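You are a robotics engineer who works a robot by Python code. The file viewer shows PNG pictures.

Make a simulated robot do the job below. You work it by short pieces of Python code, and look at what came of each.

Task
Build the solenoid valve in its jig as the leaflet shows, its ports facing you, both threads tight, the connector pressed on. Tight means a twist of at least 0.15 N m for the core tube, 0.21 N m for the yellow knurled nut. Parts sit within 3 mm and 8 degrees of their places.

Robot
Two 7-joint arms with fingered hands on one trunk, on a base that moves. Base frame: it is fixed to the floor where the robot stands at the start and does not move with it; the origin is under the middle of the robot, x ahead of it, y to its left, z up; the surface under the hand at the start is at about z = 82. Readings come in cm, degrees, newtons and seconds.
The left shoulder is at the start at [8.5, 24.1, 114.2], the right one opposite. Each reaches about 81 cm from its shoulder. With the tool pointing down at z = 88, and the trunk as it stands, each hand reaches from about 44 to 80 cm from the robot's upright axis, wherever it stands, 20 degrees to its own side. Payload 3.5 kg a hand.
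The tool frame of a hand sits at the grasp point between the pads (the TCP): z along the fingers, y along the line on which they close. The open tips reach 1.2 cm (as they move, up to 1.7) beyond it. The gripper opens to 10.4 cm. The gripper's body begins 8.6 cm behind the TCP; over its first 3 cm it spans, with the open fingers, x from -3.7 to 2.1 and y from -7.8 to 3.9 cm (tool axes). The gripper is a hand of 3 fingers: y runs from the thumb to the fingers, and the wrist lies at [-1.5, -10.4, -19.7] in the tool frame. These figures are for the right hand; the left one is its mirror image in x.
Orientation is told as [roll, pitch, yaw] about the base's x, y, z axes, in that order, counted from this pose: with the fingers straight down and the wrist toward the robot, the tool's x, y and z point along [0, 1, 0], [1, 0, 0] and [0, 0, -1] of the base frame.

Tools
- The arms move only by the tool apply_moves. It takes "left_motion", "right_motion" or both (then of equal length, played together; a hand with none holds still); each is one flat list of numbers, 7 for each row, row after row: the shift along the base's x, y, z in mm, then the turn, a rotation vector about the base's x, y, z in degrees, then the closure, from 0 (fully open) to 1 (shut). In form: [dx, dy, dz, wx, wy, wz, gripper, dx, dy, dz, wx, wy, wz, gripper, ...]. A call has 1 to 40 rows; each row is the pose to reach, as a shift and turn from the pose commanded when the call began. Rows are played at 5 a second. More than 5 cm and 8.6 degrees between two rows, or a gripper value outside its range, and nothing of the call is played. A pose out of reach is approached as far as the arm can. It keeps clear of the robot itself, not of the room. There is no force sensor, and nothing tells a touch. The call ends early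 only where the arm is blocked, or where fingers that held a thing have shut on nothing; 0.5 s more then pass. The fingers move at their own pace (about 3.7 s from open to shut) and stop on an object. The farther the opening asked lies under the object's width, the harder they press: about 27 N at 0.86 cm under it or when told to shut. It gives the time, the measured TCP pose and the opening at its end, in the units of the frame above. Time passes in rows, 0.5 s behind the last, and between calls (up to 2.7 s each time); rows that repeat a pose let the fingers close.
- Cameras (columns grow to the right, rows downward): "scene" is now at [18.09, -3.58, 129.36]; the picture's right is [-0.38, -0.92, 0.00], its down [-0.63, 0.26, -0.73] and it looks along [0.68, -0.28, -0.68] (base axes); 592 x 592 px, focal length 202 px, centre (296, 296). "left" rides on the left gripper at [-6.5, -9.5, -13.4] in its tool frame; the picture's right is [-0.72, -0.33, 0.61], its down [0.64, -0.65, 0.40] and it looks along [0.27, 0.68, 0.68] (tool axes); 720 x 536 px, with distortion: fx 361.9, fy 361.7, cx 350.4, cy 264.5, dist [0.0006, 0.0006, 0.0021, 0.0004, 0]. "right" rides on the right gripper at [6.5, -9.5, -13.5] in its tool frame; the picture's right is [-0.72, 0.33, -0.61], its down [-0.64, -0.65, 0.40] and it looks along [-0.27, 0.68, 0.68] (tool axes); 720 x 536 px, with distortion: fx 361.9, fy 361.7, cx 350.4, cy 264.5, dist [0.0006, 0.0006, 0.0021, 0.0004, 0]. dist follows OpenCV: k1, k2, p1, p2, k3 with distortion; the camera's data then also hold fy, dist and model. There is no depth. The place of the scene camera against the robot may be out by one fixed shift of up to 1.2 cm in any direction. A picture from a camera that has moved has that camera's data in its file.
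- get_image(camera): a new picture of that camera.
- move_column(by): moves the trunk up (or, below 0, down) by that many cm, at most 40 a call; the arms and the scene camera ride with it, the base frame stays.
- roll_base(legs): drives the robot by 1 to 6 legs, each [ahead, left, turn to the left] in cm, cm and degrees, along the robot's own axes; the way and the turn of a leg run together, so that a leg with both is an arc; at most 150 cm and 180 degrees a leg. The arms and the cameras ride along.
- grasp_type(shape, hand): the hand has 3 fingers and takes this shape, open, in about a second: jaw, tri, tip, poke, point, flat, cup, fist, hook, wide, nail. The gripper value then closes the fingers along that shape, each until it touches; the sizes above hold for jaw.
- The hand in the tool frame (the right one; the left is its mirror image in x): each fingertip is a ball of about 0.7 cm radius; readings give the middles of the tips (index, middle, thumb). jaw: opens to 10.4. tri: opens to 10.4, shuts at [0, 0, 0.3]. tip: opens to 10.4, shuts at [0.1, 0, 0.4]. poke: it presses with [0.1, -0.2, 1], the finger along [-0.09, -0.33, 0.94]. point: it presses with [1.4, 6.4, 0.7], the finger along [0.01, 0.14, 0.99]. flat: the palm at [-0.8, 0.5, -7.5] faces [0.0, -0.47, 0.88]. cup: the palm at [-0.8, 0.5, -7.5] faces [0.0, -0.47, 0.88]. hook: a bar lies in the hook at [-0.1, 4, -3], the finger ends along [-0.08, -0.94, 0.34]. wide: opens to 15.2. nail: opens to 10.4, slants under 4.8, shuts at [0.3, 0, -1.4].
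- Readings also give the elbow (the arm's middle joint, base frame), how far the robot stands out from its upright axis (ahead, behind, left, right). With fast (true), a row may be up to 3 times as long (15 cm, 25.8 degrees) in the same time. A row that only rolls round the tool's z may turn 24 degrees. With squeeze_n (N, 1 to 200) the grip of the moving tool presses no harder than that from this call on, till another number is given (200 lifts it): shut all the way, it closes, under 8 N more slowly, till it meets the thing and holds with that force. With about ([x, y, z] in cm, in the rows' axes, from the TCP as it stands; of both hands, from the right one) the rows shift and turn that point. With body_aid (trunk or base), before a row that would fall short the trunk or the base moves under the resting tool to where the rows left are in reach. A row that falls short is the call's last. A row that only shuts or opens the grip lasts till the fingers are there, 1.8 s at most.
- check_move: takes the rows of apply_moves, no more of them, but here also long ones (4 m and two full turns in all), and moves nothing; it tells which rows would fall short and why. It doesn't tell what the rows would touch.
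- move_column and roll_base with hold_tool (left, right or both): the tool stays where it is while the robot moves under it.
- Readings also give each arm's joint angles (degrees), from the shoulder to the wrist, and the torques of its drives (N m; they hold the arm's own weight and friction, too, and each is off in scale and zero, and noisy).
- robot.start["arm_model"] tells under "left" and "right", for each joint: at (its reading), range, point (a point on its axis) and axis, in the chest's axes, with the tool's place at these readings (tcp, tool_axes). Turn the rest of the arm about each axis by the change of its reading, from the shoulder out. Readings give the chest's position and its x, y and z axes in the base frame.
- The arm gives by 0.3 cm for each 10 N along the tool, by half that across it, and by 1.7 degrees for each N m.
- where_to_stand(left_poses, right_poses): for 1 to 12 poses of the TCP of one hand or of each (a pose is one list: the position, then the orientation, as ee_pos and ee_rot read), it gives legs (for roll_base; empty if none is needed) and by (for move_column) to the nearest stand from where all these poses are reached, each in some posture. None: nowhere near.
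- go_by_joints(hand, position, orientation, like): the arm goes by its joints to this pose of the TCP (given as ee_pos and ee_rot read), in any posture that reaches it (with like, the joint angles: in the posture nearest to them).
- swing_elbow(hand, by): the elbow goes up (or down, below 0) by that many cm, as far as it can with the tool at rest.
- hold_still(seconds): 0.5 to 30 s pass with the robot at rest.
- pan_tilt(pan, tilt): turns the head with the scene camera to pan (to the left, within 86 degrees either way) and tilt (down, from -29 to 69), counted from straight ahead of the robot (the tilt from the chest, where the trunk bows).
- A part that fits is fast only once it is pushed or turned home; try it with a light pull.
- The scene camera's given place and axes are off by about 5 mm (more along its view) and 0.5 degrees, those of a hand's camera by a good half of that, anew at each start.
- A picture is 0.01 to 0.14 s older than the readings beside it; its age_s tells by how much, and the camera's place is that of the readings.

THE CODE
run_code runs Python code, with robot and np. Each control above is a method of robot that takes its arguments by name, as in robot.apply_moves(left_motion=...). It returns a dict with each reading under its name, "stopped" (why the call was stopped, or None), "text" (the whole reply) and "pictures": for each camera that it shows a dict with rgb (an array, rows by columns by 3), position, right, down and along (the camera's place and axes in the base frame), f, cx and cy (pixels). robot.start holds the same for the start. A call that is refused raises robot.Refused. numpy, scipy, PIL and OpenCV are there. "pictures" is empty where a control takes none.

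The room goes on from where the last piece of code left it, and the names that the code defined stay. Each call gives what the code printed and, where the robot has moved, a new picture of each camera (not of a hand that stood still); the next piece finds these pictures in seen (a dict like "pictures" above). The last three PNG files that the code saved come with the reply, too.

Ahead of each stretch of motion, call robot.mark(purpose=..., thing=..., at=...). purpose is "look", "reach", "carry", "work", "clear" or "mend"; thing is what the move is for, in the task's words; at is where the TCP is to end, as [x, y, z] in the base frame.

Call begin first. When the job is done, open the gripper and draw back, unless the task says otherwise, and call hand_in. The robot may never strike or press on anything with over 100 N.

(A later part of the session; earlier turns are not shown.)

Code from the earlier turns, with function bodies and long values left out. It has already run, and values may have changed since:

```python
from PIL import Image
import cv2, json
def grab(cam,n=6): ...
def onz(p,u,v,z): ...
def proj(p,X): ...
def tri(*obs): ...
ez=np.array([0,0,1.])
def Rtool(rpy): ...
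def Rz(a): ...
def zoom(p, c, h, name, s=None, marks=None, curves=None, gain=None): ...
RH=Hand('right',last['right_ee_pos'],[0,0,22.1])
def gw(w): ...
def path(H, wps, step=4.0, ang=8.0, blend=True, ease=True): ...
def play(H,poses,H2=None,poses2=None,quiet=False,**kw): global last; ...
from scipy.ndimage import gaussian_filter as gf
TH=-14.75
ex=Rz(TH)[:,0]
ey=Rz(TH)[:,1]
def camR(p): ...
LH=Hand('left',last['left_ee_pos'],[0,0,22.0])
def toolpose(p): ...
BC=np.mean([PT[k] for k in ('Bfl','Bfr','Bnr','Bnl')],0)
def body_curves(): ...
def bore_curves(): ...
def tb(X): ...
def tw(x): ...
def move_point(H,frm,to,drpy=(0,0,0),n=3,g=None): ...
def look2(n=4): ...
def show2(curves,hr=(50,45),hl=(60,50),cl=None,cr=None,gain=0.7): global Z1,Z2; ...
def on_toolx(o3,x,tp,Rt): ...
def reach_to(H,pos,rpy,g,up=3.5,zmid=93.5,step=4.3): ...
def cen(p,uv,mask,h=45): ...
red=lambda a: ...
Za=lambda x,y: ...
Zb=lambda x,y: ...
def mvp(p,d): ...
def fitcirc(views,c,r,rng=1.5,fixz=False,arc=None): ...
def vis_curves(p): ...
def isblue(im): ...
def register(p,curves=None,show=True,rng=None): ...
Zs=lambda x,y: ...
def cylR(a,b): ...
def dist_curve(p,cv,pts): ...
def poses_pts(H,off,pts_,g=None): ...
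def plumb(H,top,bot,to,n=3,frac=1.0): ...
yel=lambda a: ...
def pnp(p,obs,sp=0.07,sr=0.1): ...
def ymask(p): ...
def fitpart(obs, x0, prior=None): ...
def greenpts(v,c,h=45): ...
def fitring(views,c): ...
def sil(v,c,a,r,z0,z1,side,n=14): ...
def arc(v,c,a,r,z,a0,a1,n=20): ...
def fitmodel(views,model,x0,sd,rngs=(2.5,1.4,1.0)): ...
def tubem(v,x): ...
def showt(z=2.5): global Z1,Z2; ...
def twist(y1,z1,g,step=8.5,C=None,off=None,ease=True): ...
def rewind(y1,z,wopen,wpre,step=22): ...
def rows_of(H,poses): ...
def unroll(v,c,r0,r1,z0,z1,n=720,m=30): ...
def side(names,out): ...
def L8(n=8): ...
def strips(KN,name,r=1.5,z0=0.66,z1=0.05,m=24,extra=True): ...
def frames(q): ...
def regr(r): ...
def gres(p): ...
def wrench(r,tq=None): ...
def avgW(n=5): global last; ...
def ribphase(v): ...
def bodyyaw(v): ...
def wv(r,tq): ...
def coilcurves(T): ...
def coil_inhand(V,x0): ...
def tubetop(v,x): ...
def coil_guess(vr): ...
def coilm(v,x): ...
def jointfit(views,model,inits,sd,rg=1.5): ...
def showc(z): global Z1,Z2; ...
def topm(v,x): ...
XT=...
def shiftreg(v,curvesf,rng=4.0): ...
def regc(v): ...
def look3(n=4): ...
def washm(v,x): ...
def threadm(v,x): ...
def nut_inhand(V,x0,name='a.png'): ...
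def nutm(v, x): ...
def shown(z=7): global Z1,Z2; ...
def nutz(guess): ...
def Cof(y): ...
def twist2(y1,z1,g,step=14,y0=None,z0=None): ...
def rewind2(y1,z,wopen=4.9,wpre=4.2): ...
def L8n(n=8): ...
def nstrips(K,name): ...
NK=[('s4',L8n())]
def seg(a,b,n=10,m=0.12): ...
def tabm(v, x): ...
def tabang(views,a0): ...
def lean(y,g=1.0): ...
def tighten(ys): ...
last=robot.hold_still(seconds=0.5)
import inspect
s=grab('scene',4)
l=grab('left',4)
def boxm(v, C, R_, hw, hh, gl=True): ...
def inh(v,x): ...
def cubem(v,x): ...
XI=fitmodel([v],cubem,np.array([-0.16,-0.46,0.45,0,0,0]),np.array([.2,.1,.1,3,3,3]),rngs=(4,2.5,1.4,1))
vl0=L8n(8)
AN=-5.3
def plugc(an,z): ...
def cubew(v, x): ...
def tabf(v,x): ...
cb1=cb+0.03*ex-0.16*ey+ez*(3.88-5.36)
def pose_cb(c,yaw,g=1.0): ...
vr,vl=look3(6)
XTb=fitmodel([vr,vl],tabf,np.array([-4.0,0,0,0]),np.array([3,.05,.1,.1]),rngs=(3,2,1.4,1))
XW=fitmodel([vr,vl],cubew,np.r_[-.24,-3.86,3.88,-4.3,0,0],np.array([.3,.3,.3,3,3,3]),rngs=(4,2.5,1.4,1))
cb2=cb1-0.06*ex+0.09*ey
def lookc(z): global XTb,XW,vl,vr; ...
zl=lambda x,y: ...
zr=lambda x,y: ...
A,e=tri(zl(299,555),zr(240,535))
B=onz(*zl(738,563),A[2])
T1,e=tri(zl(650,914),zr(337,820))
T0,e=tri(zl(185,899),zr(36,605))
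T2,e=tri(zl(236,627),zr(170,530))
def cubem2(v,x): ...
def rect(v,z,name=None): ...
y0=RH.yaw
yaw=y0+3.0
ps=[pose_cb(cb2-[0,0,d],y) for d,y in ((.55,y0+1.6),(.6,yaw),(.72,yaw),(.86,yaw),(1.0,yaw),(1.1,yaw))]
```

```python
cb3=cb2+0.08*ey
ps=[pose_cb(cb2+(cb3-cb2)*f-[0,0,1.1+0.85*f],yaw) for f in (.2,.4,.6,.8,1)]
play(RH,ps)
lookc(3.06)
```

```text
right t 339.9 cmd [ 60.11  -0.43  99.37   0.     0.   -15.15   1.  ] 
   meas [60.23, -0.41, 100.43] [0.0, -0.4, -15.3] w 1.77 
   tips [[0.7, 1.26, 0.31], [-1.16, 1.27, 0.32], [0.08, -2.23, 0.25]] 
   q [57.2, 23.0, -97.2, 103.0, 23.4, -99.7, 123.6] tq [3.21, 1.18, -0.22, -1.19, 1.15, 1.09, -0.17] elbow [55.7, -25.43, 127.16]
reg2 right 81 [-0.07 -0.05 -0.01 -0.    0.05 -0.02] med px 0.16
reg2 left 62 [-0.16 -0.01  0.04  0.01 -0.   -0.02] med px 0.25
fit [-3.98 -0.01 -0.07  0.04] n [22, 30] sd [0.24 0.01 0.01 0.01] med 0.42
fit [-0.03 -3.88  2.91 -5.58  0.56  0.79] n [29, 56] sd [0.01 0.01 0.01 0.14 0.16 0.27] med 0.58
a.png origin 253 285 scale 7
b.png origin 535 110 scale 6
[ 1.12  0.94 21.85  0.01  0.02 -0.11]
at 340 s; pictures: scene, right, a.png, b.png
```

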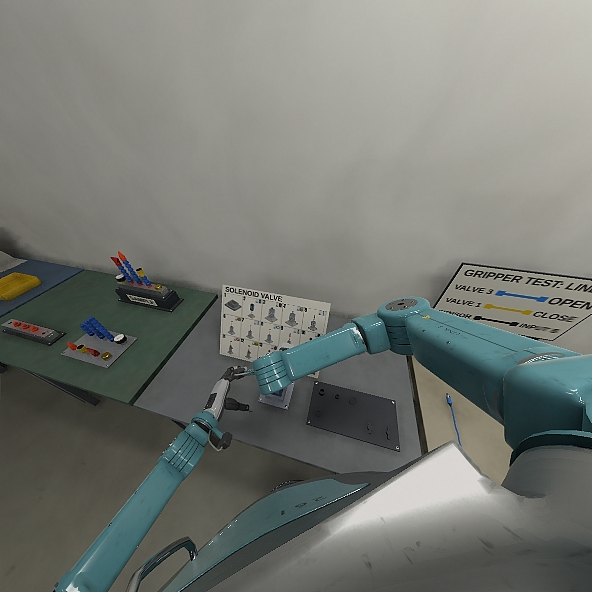

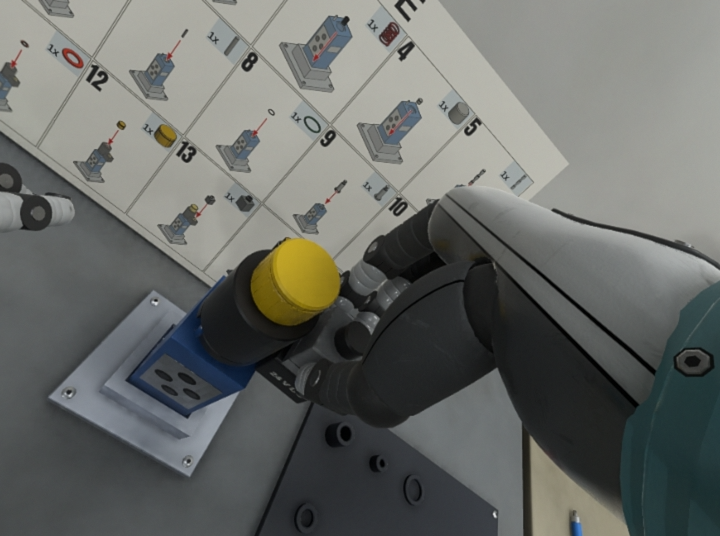

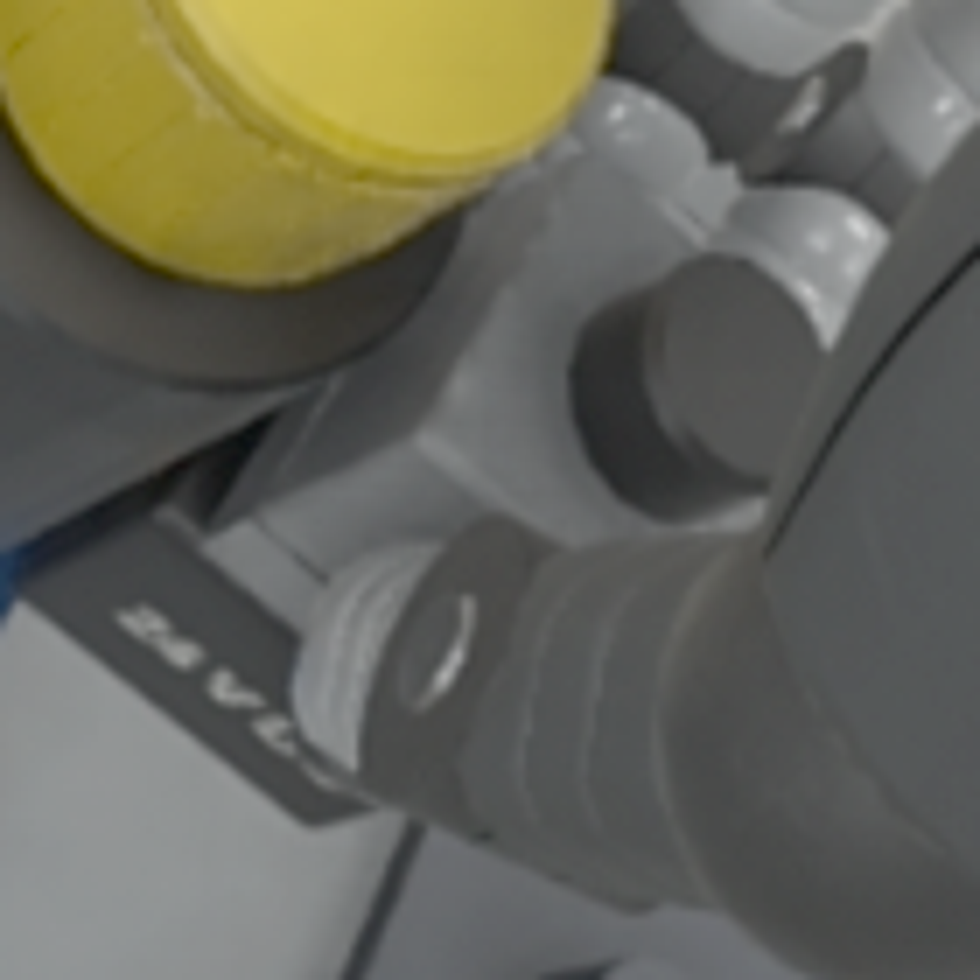

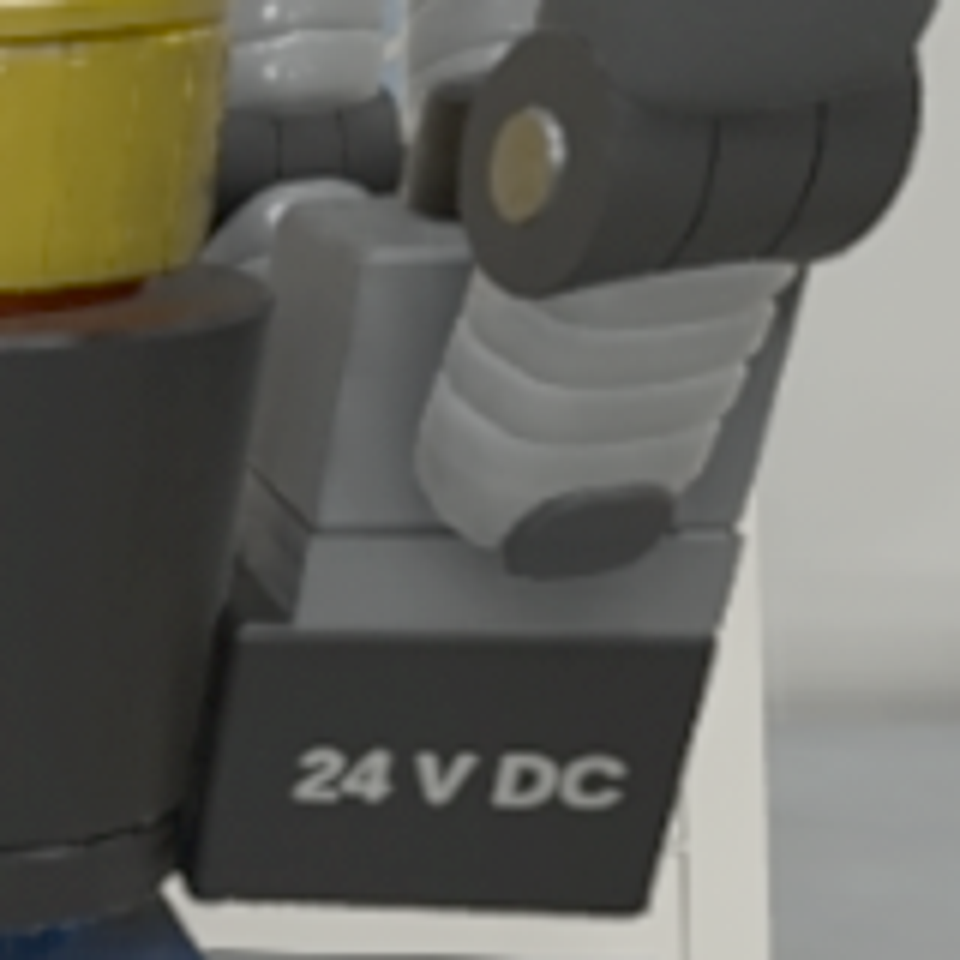

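```python
vlP=vl
cb4=cb3-0.03*ey; y0=RH.yaw; yaw=y0-1.0
robot.mark(purpose='work',thing='connector',at=[float(x) for x in pose_cb(cb4-[0,0,.6],yaw)[:3]])
ps=[pose_cb(cb3+(cb4-cb3)*f-[0,0,d],y0+(yaw-y0)*f) for f,d in ((.3,1.55),(.7,1.15),(1,.85),(1,.7),(1,.6))]
play(RH,ps)
lookc(3.0)
print(RH.p)
```

```text
right t 341.2 cmd [ 60.11  -0.47 100.72   0.     0.   -16.15   1.  ] 
   meas [60.14, -0.41, 100.65] [-0.3, 0.1, -16.1] w 1.76 
   tips [[0.76, 1.41, 0.41], [-1.16, 1.27, 0.32], [0.08, -2.23, 0.25]] 
   q [57.1, 23.0, -96.6, 103.5, 24.1, -100.7, 123.8] tq [11.32, -0.61, 4.7, 1.49, -0.38, -0.92, -0.09] elbow [55.92, -25.29, 127.08]
reg2 right 72 [ 0.05 -0.   -0.11  0.   -0.05  0.04] med px 0.33
reg2 left 76 [-0.06  0.05  0.01  0.11 -0.04 -0.01] med px 0.21
fit [-4.92  0.03 -0.05  0.05] n [23, 30] sd [0.26 0.02 0.01 0.01] med 0.6
fit [-0.32 -3.82  2.98 -5.66  0.5   0.9 ] n [35, 57] sd [0.01 0.01 0.01 0.17 0.13 0.26] med 0.76
a.png origin 251 283 scale 7
b.png origin 538 110 scale 6
[-2.8  -0.8  -3.97 -0.   -0.03  0.  ]
[ 60.11  -0.47 100.72]
at 341 s; pictures: scene, a.png, b.png
```

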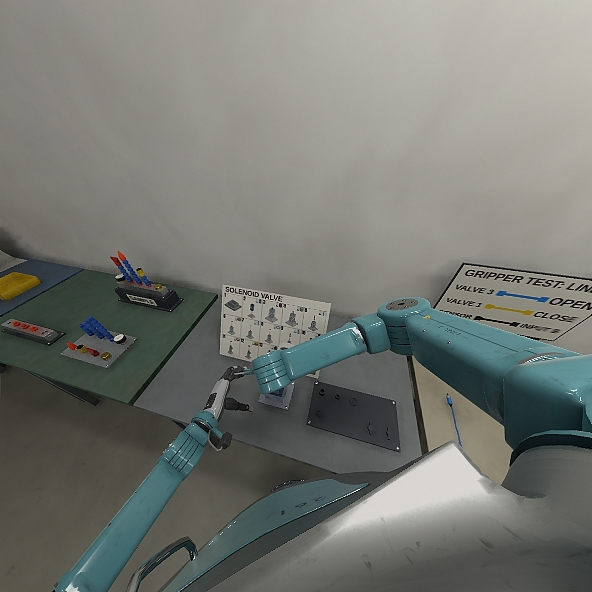

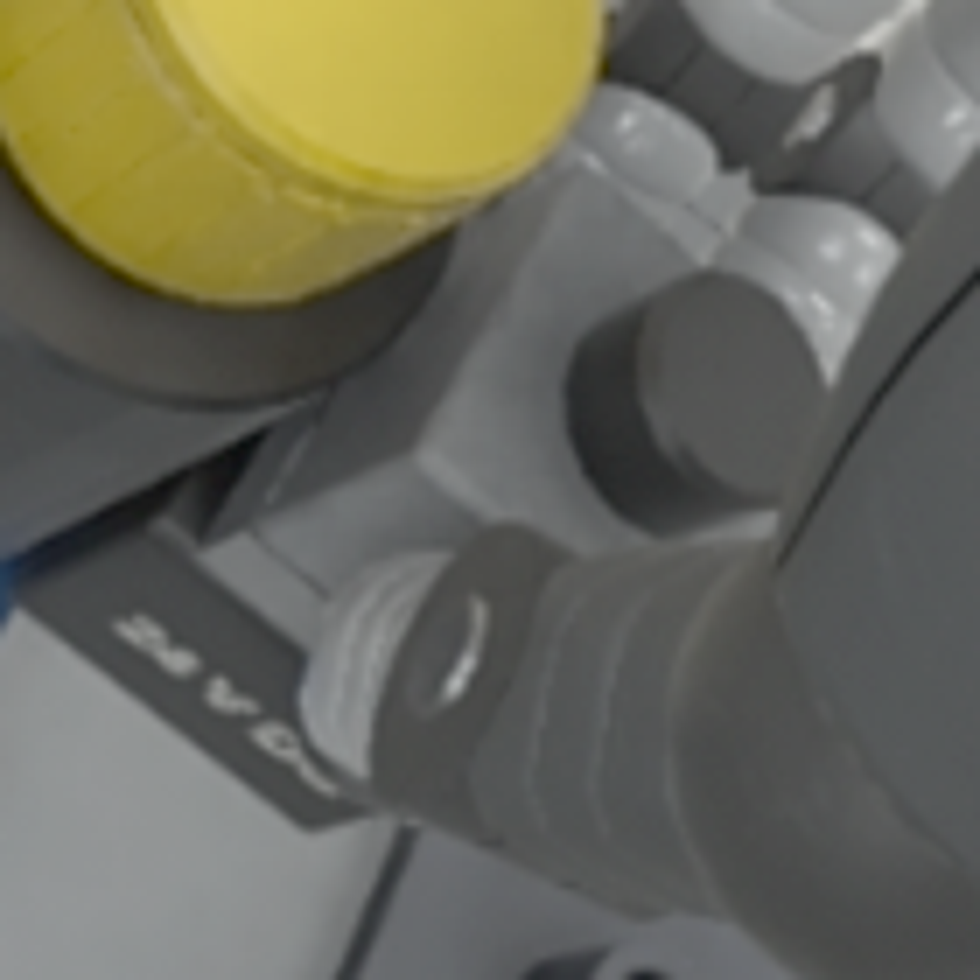

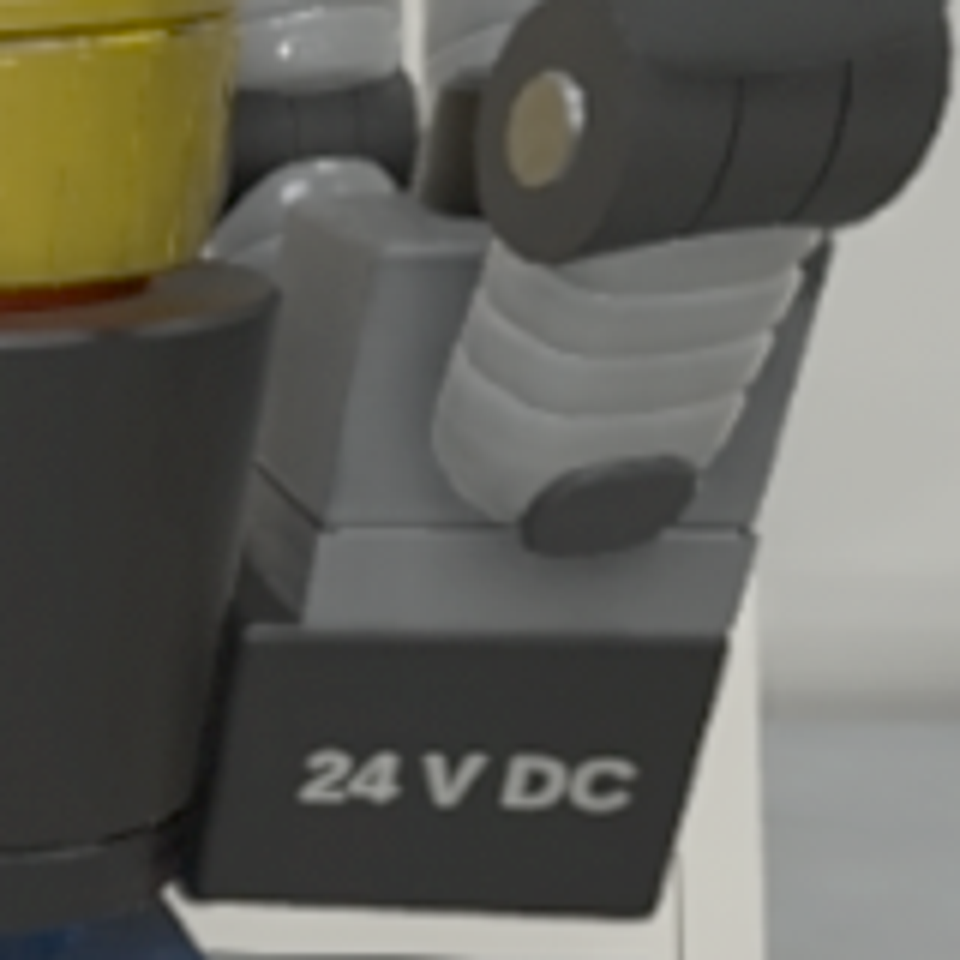

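```python
vr,vl=look3(10)
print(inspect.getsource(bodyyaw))
def edgeline(v,a,b,z,w=0.22,n=40,ch=None):
    a=np.array(a,float); b=np.array(b,float); t=(b-a)/np.linalg.norm(b-a); nn=np.array([-t[1],t[0]])
    S=np.linspace(0,1,n); D=np.linspace(-w,w,89); P=a+S[:,None,None]*(b-a)+D[None,:,None]*nn
    X=BC+np.c_[P.reshape(-1,2),np.full(n*89,z)]@Rz(TH).T; U=proj(v,X).reshape(n,89,2).astype(np.float32)
    im=cv2.remap(v['rgb'].astype(np.float32),U[...,0],U[...,1],cv2.INTER_CUBIC); im=im.mean(2) if ch is None else im[...,ch]
    g=np.abs(np.gradient(gf(im,(0,3)),axis=1))**3; d=(g*D).sum(1)/g.sum(1); Q=a+S[:,None]*(b-a)+d[:,None]*nn
    k=np.polyfit(Q[:,1],Q[:,0],1); r=Q[:,0]-np.polyval(k,Q[:,1])
    return round(-np.degrees(np.arctan(k[0])),2),k,round(r.std(),3)
print('tab bottom',edgeline(vr,(-1.45,-2.5),(-1.62,-4.9),0.70))
print('bodyyaw',bodyyaw(vr))
def rect2(v,z,a=(3,-5),b=(4,-6),s=100):
    A_=np.linspace(a[0],a[1],int(abs(a[0]-a[1])*s)); B_=np.linspace(b[0],b[1],int(abs(b[0]-b[1])*s)); Aa,Bb=np.meshgrid(A_,B_,indexing='ij')
    X=BC+np.stack([Aa,Bb,0*Aa+z],-1).reshape(-1,3)@Rz(TH).T; U=proj(v,X).reshape(len(A_),len(B_),2).astype(np.float32)
    return (255*(cv2.remap(v['rgb'],U[...,0],U[...,1],cv2.INTER_CUBIC)/255.)**.55).astype(np.uint8)
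Image.fromarray(rect2(vr,0.0)).save('a.png')
zoom(vl,tw([-1.4,1.4,0.7]),30,'b.png',gain=.5)
print(tb(vl['position']),tb(vr['position']),XT)
```

```text
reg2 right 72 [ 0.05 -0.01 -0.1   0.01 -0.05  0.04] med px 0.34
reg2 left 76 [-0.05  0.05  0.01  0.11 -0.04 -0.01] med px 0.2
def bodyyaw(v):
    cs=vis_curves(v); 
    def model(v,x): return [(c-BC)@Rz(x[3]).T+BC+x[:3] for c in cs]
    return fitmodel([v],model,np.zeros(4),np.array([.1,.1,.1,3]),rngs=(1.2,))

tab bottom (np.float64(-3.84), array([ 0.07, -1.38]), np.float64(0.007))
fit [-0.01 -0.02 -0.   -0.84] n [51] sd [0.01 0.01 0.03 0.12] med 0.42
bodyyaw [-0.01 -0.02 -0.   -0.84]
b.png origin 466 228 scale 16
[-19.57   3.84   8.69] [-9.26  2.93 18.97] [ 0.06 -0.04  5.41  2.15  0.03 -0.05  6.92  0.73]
at 341 s; pictures: a.png, b.png
```

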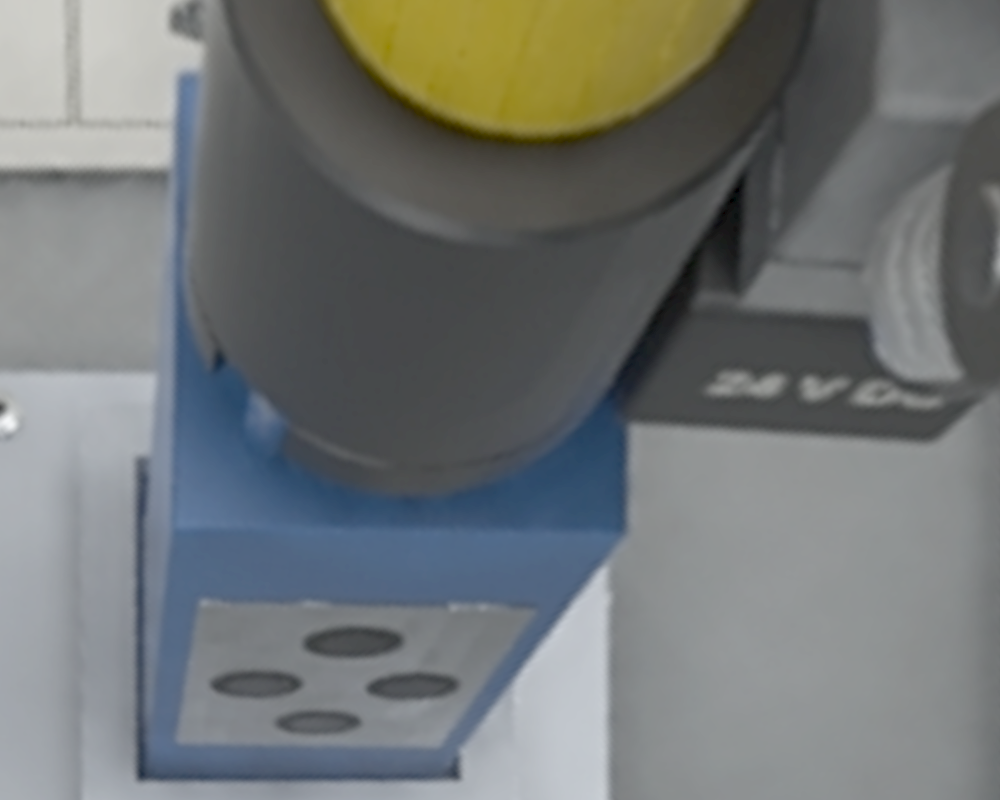

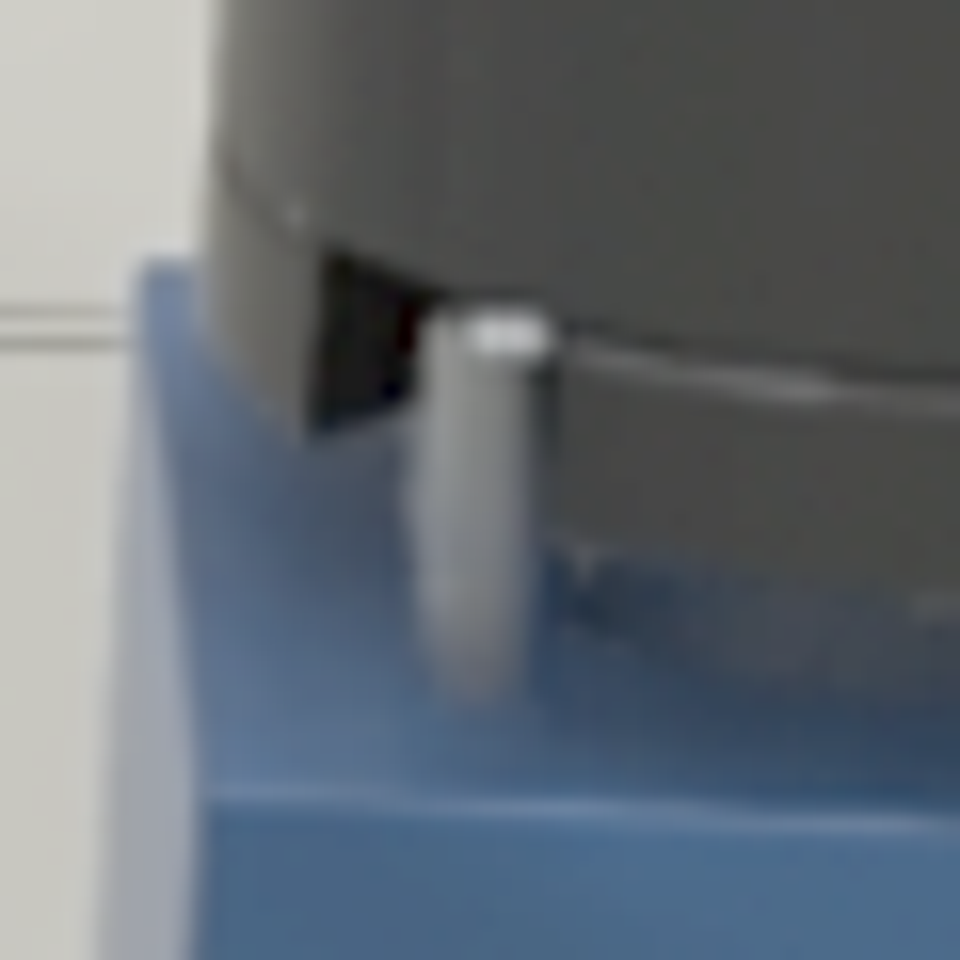

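```python
Z1=zoom(vr,tw([-2,0,-9.5]),62,'a.png',gain=.8,s=8)
Z2=zoom(vl,tw([-2,0,-9.5]),70,'b.png',gain=.8,s=7)
```

```text
a.png origin 100 328 scale 8
b.png origin 438 347 scale 7
at 341 s; pictures: a.png, b.png
```

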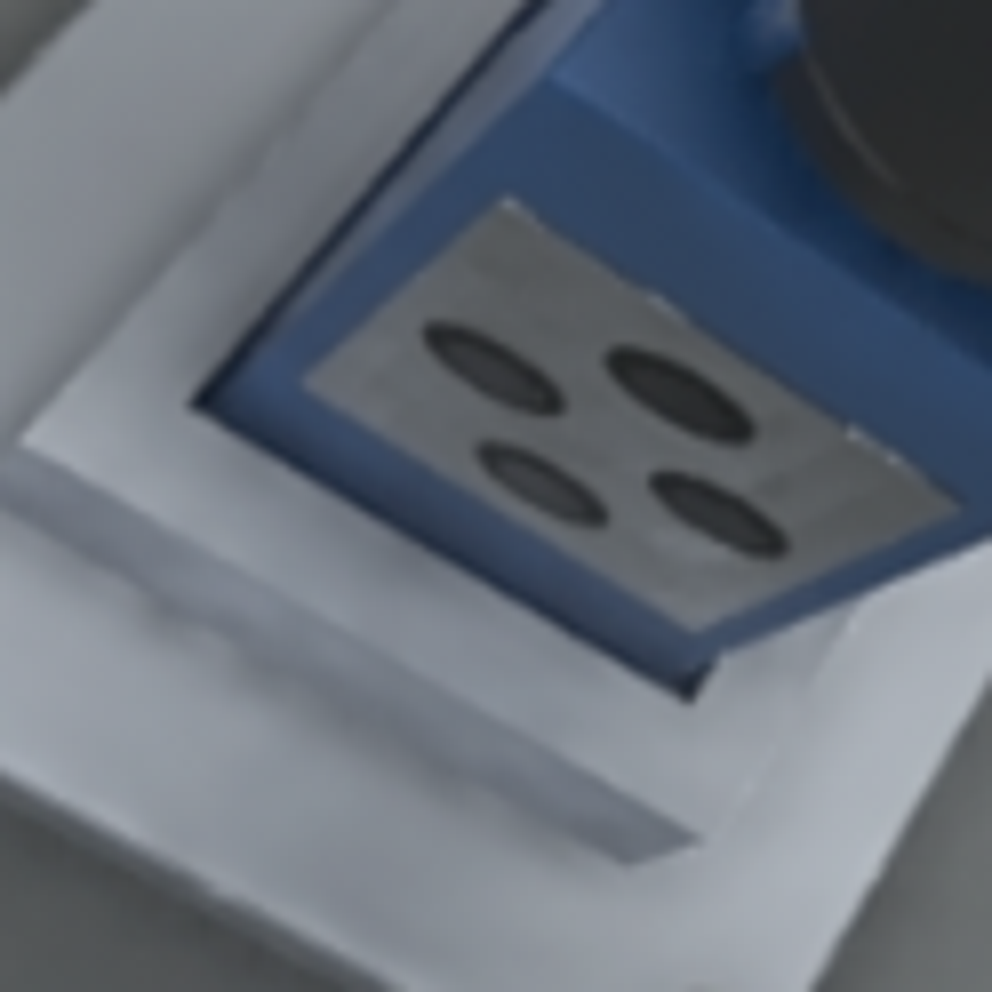

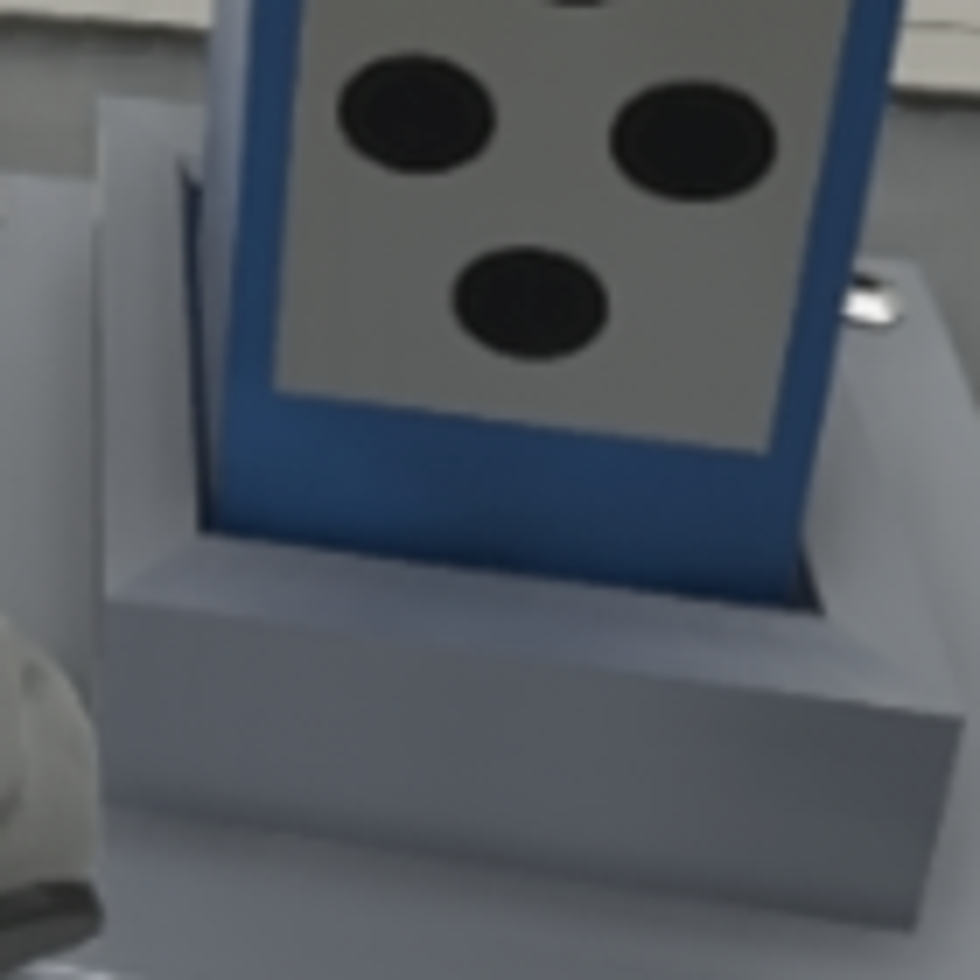

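```python
for n,a,b in [('in L',(187,405),(198,532)),('in R',(694,706),(826,616)),('out L',(16,440),(106,597)),('out R',(703,840),(966,716)),('plate BL',(300,382),(272,390)),('plate BR',(698,635),(768,455))]:
    X,e=tri(Z1(*a),Z2(*b)); print(n,tb(X),e)
zj=X[2]
X,e=tri(Z1(187,405),Z2(198,532)); print('far in L',tb(onz(*Z2(180,170),X[2])),'far out L',tb(onz(*Z2(99,97),X[2])))
print('pocket front edge',edgeline(vr,(tb(X)[0],2.0),(tb(X)[0],-2.0),tb(X)[2],w=.2,ch=0))
```

```text
in L [-2.5   2.47 -9.9 ] [0.02, 0.02]
in R [-2.47 -2.49 -9.94] [0.01, 0.01]
out L [-3.35  3.28 -9.87] [0.05, 0.05]
out R [-3.34 -3.23 -9.85] [0.05, 0.05]
plate BL [-2.31  1.93 -8.34] [0.02, 0.02]
plate BR [-2.37 -1.89 -8.35] [0.0, 0.0]
far in L [ 2.17  2.46 -9.9 ] far out L [ 3.22  3.27 -9.9 ]
pocket front edge (np.float64(0.11), array([-0. , -2.5]), np.float64(0.003))
at 341 s; pictures: none, as the robot has not moved
```

```python
c0=cb4-[0,0,.6]; ax=c0+Rz(TH-3.9)@np.array([0,3.81,0]); y0=RH.yaw
def turned(a,dz,dy=0,g=1.0):
    q=pose_cb(ax+Rz(a)@(c0-ax)+0.04*ey*min(1,a/2)+[0,0,dz],y0+a,g); q[:3]+=Rtool(q[3:6])@np.array([0,dy,0]); return q
robot.mark(purpose='work',thing='connector',at=[float(x) for x in turned(2.2,-.28)[:3]])
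play(RH,[turned(1.1,0),turned(2.2,-.05),turned(2.2,-.28)],quiet=True)
print(wrench(last)[0].round(2))
robot.mark(purpose='clear',thing='connector',at=[50.,-14.,108.])
play(RH,[turned(2.2,-.28,dy,gw(w)) for dy,w in ((-.12,2.0),(-.28,2.35),(-.42,2.75),(-.46,3.3),(-.46,3.9),(-.46,4.5))])
vr,vl=look3(8)
print('tab bottom',edgeline(vr,(-1.38,-2.5),(-1.48,-4.9),0.70)); print('bodyyaw',bodyyaw(vr))
NK.append(('conn',vl)); nstrips(NK[-3:],'c.png')
zoom(vr,plugc(AN,4.0),90,'a.png',gain=.55)
zoom(vl,tw([0,-1.5,3.5]),110,'b.png',gain=.6)
```

```text
[-2.61  2.25  2.49 -0.01  0.03 -0.08]
right t 343.9 cmd [ 59.81  -0.35 100.44   0.     0.   -13.95   0.57] 
   meas [59.82, -0.48, 100.45] [-0.3, 0.2, -14.3] w 4.48 
   tips [[0.63, 2.89, 0.5], [-1.09, 2.95, 0.41], [-0.01, -3.03, 0.34]] 
   q [56.9, 23.3, -97.0, 104.1, 23.4, -99.9, 122.8] tq [11.24, -0.29, 4.36, 1.36, -0.59, -0.26, 0.04] elbow [55.6, -25.71, 127.2]
reg2 right 62 [-0.04  0.   -0.16  0.04 -0.02  0.01] med px 0.25
reg2 left 71 [-0.07  0.01 -0.    0.04  0.    0.01] med px 0.2
tab bottom (np.float64(1.04), array([-0.02, -1.57]), np.float64(0.071))
fit [-0.02 -0.01  0.01 -0.74] n [47] sd [0.01 0.01 0.03 0.13] med 0.28
bodyyaw [-0.02 -0.01  0.01 -0.74]
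a.png origin 235 255 scale 5
b.png origin 449 85 scale 4
at 344 s; pictures: scene, right, c.png, a.png, b.png
```

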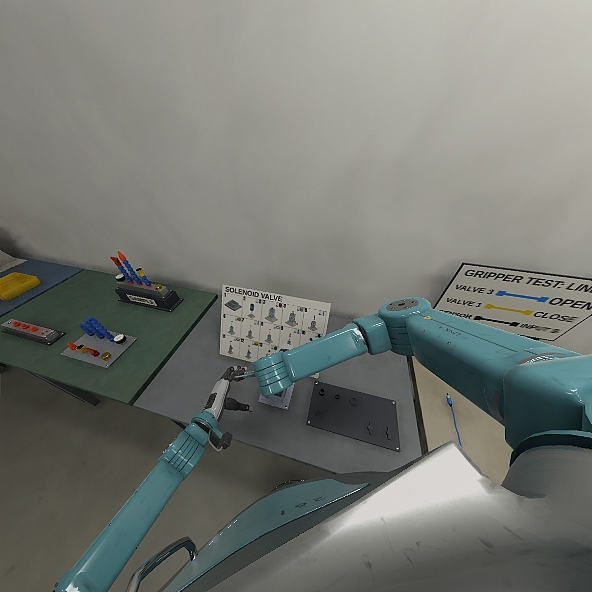

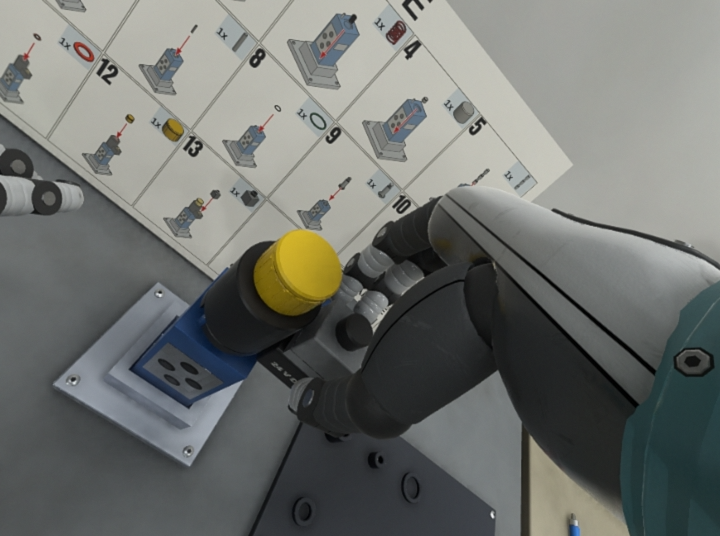

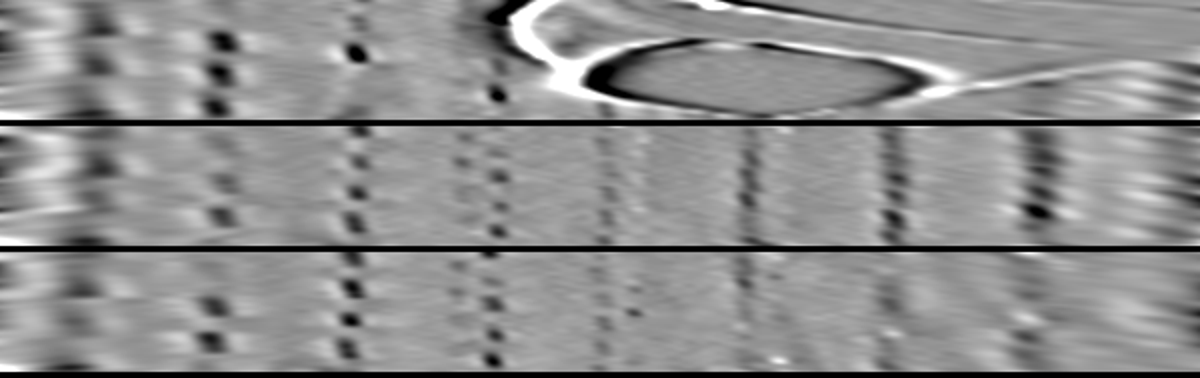

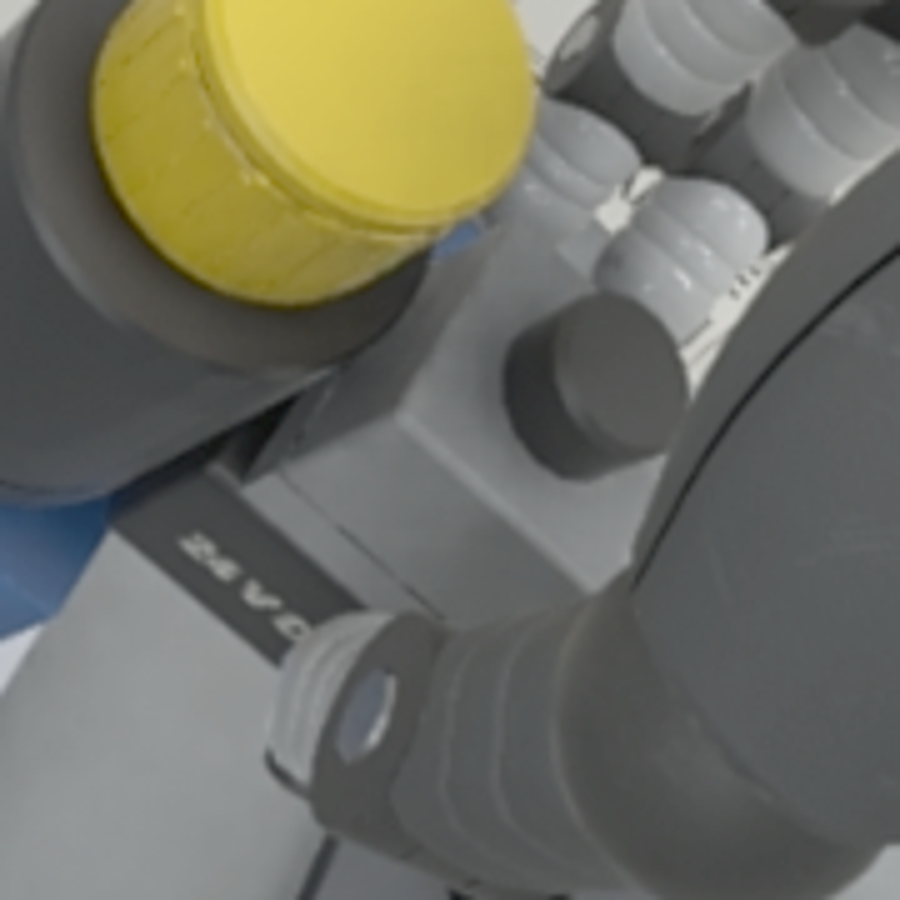

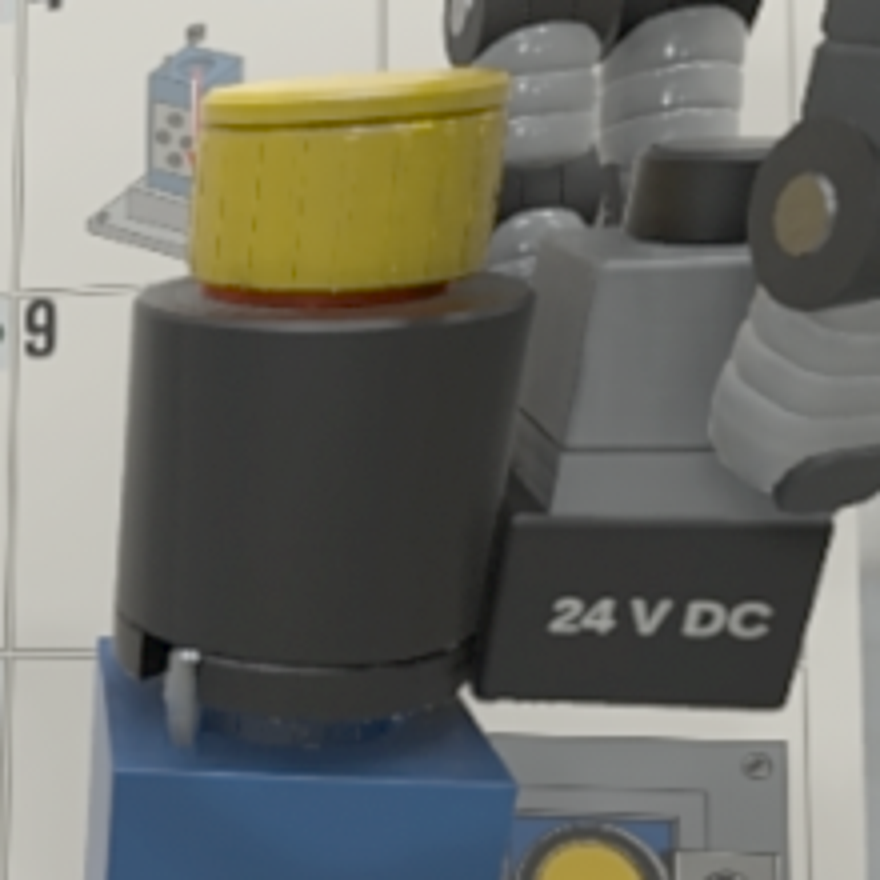

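```python
vr,vl=look3(12)
print('tab bottom',edgeline(vr,(-1.5,-2.3),(-1.6,-3.9),0.70))
# raw comparison in the fixed side camera
def sh(a,b,box):
    x0,y0,x1,y1=box; A=a['rgb'][y0:y1,x0:x1].mean(2).astype(np.float32); best=None
    B=b['rgb'].mean(2).astype(np.float32); A=A-gf(A,3)
    for du in np.arange(-1.5,1.51,.05):
        for dv in np.arange(-.6,.61,.1):
            U,V=np.meshgrid(np.arange(x0,x1)+du,np.arange(y0,y1)+dv); W=cv2.remap(B,U.astype(np.float32),V.astype(np.float32),cv2.INTER_CUBIC); W=W-gf(W,3)
            c=(A*W).sum()/np.sqrt((A*A).sum()*(W*W).sum())
            if best is None or c>best[0]: best=(round(float(c),2),round(du,2),round(dv,2))
    return best
for n,bx in dict(knurl=(505,122,565,152),nutleft=(492,112,504,150),notch=(480,238,489,256),pin=(488,250,502,272),text=(582,230,646,248),body=(470,272,585,290),leaf=(452,155,470,178)).items(): print(n,sh(vl0,vl,bx))
def cubew2(v,x):
    R_=Rz(TH+x[3]); B=tw(x[:3]); P=lambda a,b,z:B+R_@np.array([a*x[4],b*x[4],z]); g=B+ez*x[5]
    if v['cam']=='left':
        return [seg(P(-1,1,0.62),P(-1,-.1,0.62),10),seg(P(-1,1,0),P(-1,1,2.74),12),seg(P(-1,1,2.74),P(-1,0,2.74),8),sil(v,g,ez,x[6],-.8,-.2,-1,6)]
    return [seg(P(-1,1,0.62),P(-1,-.4,0.62),12),seg(P(-1,1,2.74),P(-1,-.5,2.74),12),seg(P(-1,1,0),P(-1,1,2.74),12),arc(v,g,ez,x[6],0,100,260,16),arc(v,g,ez,x[6],2.74-x[5],-80,80,16)]
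x=fitmodel([vr,vl],cubew2,np.array([-.24,-3.83,3.0,-3.8,1.33,3.65,.7]),np.array([.2,.2,.1,2,.01,.1,.05]),rngs=(3,2,1.3,1))
zoom(vr,plugc(AN,5.0),70,'a.png',gain=.55,curves=cubew2(vr,x)); zoom(vl,plugc(AN,5),70,'b.png',gain=.6,curves=cubew2(vl,x))
```

```text
reg2 right 60 [-0.04  0.   -0.16  0.04 -0.01  0.01] med px 0.28
reg2 left 69 [-0.07  0.01  0.    0.03  0.01  0.01] med px 0.19
tab bottom (np.float64(-3.6), array([ 0.06, -1.39]), np.float64(0.002))
knurl (0.73, np.float64(-0.05), np.float64(0.3))
nutleft (0.95, np.float64(-0.05), np.float64(-0.2))
notch (0.99, np.float64(0.0), np.float64(0.2))
pin (0.99, np.float64(0.0), np.float64(0.2))
text (1.0, np.float64(0.05), np.float64(-0.1))
body (0.87, np.float64(-0.1), np.float64(0.3))
leaf (0.99, np.float64(-0.15), np.float64(-0.1))
fit [-0.32 -3.77  3.16 -4.15  1.34  3.7   0.75] n [62, 31] sd [0.01 0.01 0.01 0.22 0.01 0.02 0.01] med 0.59
a.png origin 266 270 scale 7
b.png origin 553 94 scale 7
at 344 s; pictures: a.png, b.png
```

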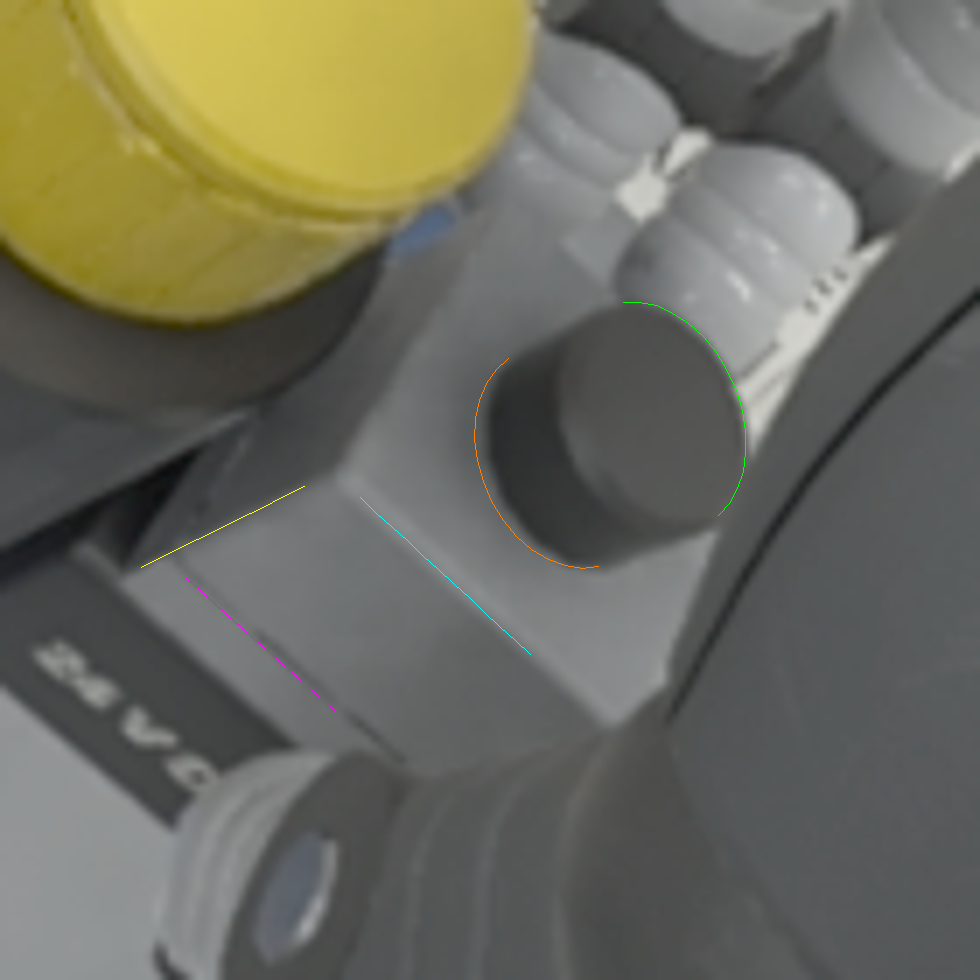

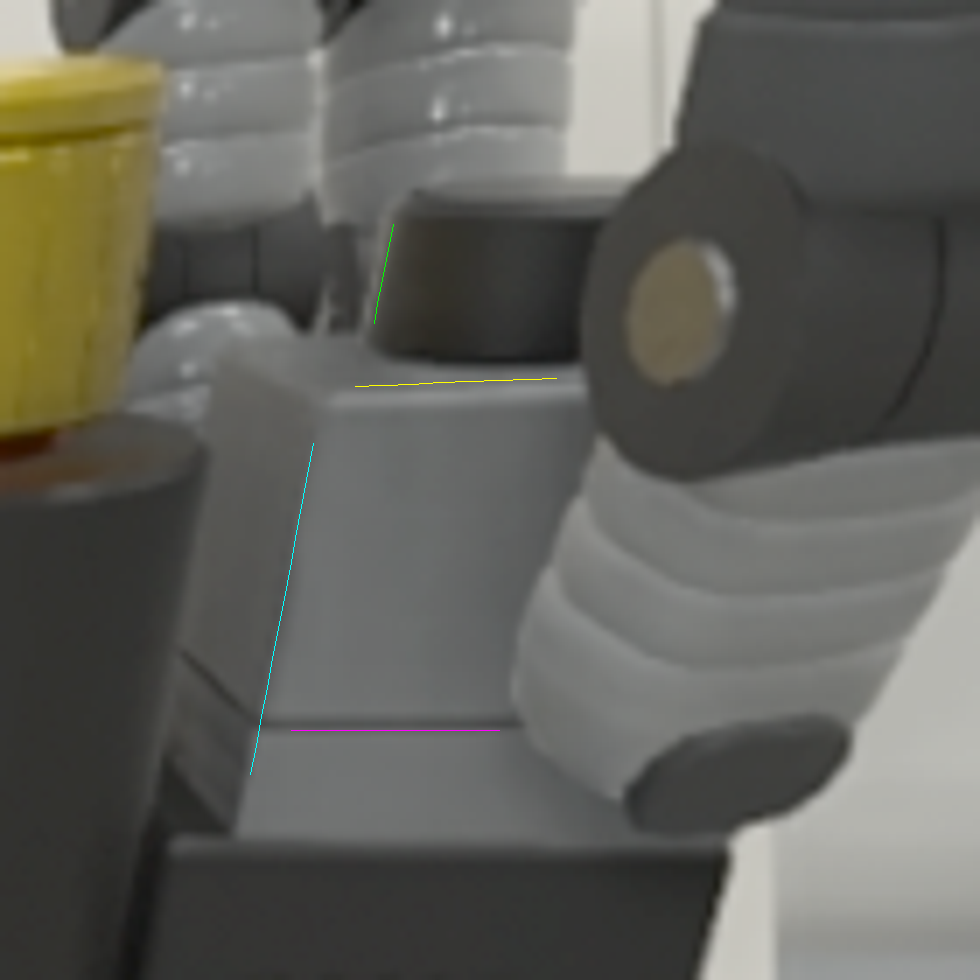

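```python
robot.mark(purpose='clear',thing='solenoid valve',at=[52.,-15.,108.])
p0=RH.p.copy()
ps=path(RH,[(p0-3.0*ey+3.2*ez,None,gw(5.0)),(np.array([52.,-15.,108.]),[0,0,-12],gw(8.5))],step=3.2)
n=len(ps); w=np.ones(n); w[0]=.55; w[-1]=.35; w[-2]=.8; us=np.cumsum(w)/w.sum()
a=np.r_[LH.p,LH.rpy(),LH.g]; a[5]=LH.yaw; b=a.copy(); b[:3]=[52,20,100]
pl=[a+(b-a)*u for u in us]
r=robot.check_move(right_motion=rows_of(RH,ps),left_motion=rows_of(LH,pl)); print(r['text'])
assert 'every row' in r['text'] and 'short' not in r['text']
play(RH,ps,LH,pl)
s=grab('scene',6); l=grab('left',6); r_=grab('right',6)
zoom(s,tw([0,-2,-2]),60,'a.png',s=8); zoom(l,tw([0,-1,-2]),160,'b.png',gain=.7)
```

```text
right hand would fall short: row 8 (row 8: joint 4 at its end (1 is at the shoulder); short by 1.1 cm and 0.0 degrees; the last pose is in reach with the trunk moved by 5.0 cm; with body_aid the robot looks for a place from which the rows are in reach)
left fingertips at the last pose, as now bent (base frame): [[57.4, 20.9, 102.2], [57.6, 22.2, 101.1], [46.9, 18.0, 97.9]]
right fingertips at the last pose, as now bent (base frame): [[54.9, -15.1, 107.6], [54.6, -16.7, 107.6], [49.0, -14.4, 107.7]]
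Traceback (most recent call last):
  File "code185", line 8, in <module>
    assert 'every row' in r['text'] and 'short' not in r['text']
           ^^^^^^^^^^^^^^^^^^^^^^^^^^^^^^^^^^^^^^^^^^^^^^^^^^^^^
AssertionError
at 344 s; pictures: scene
```

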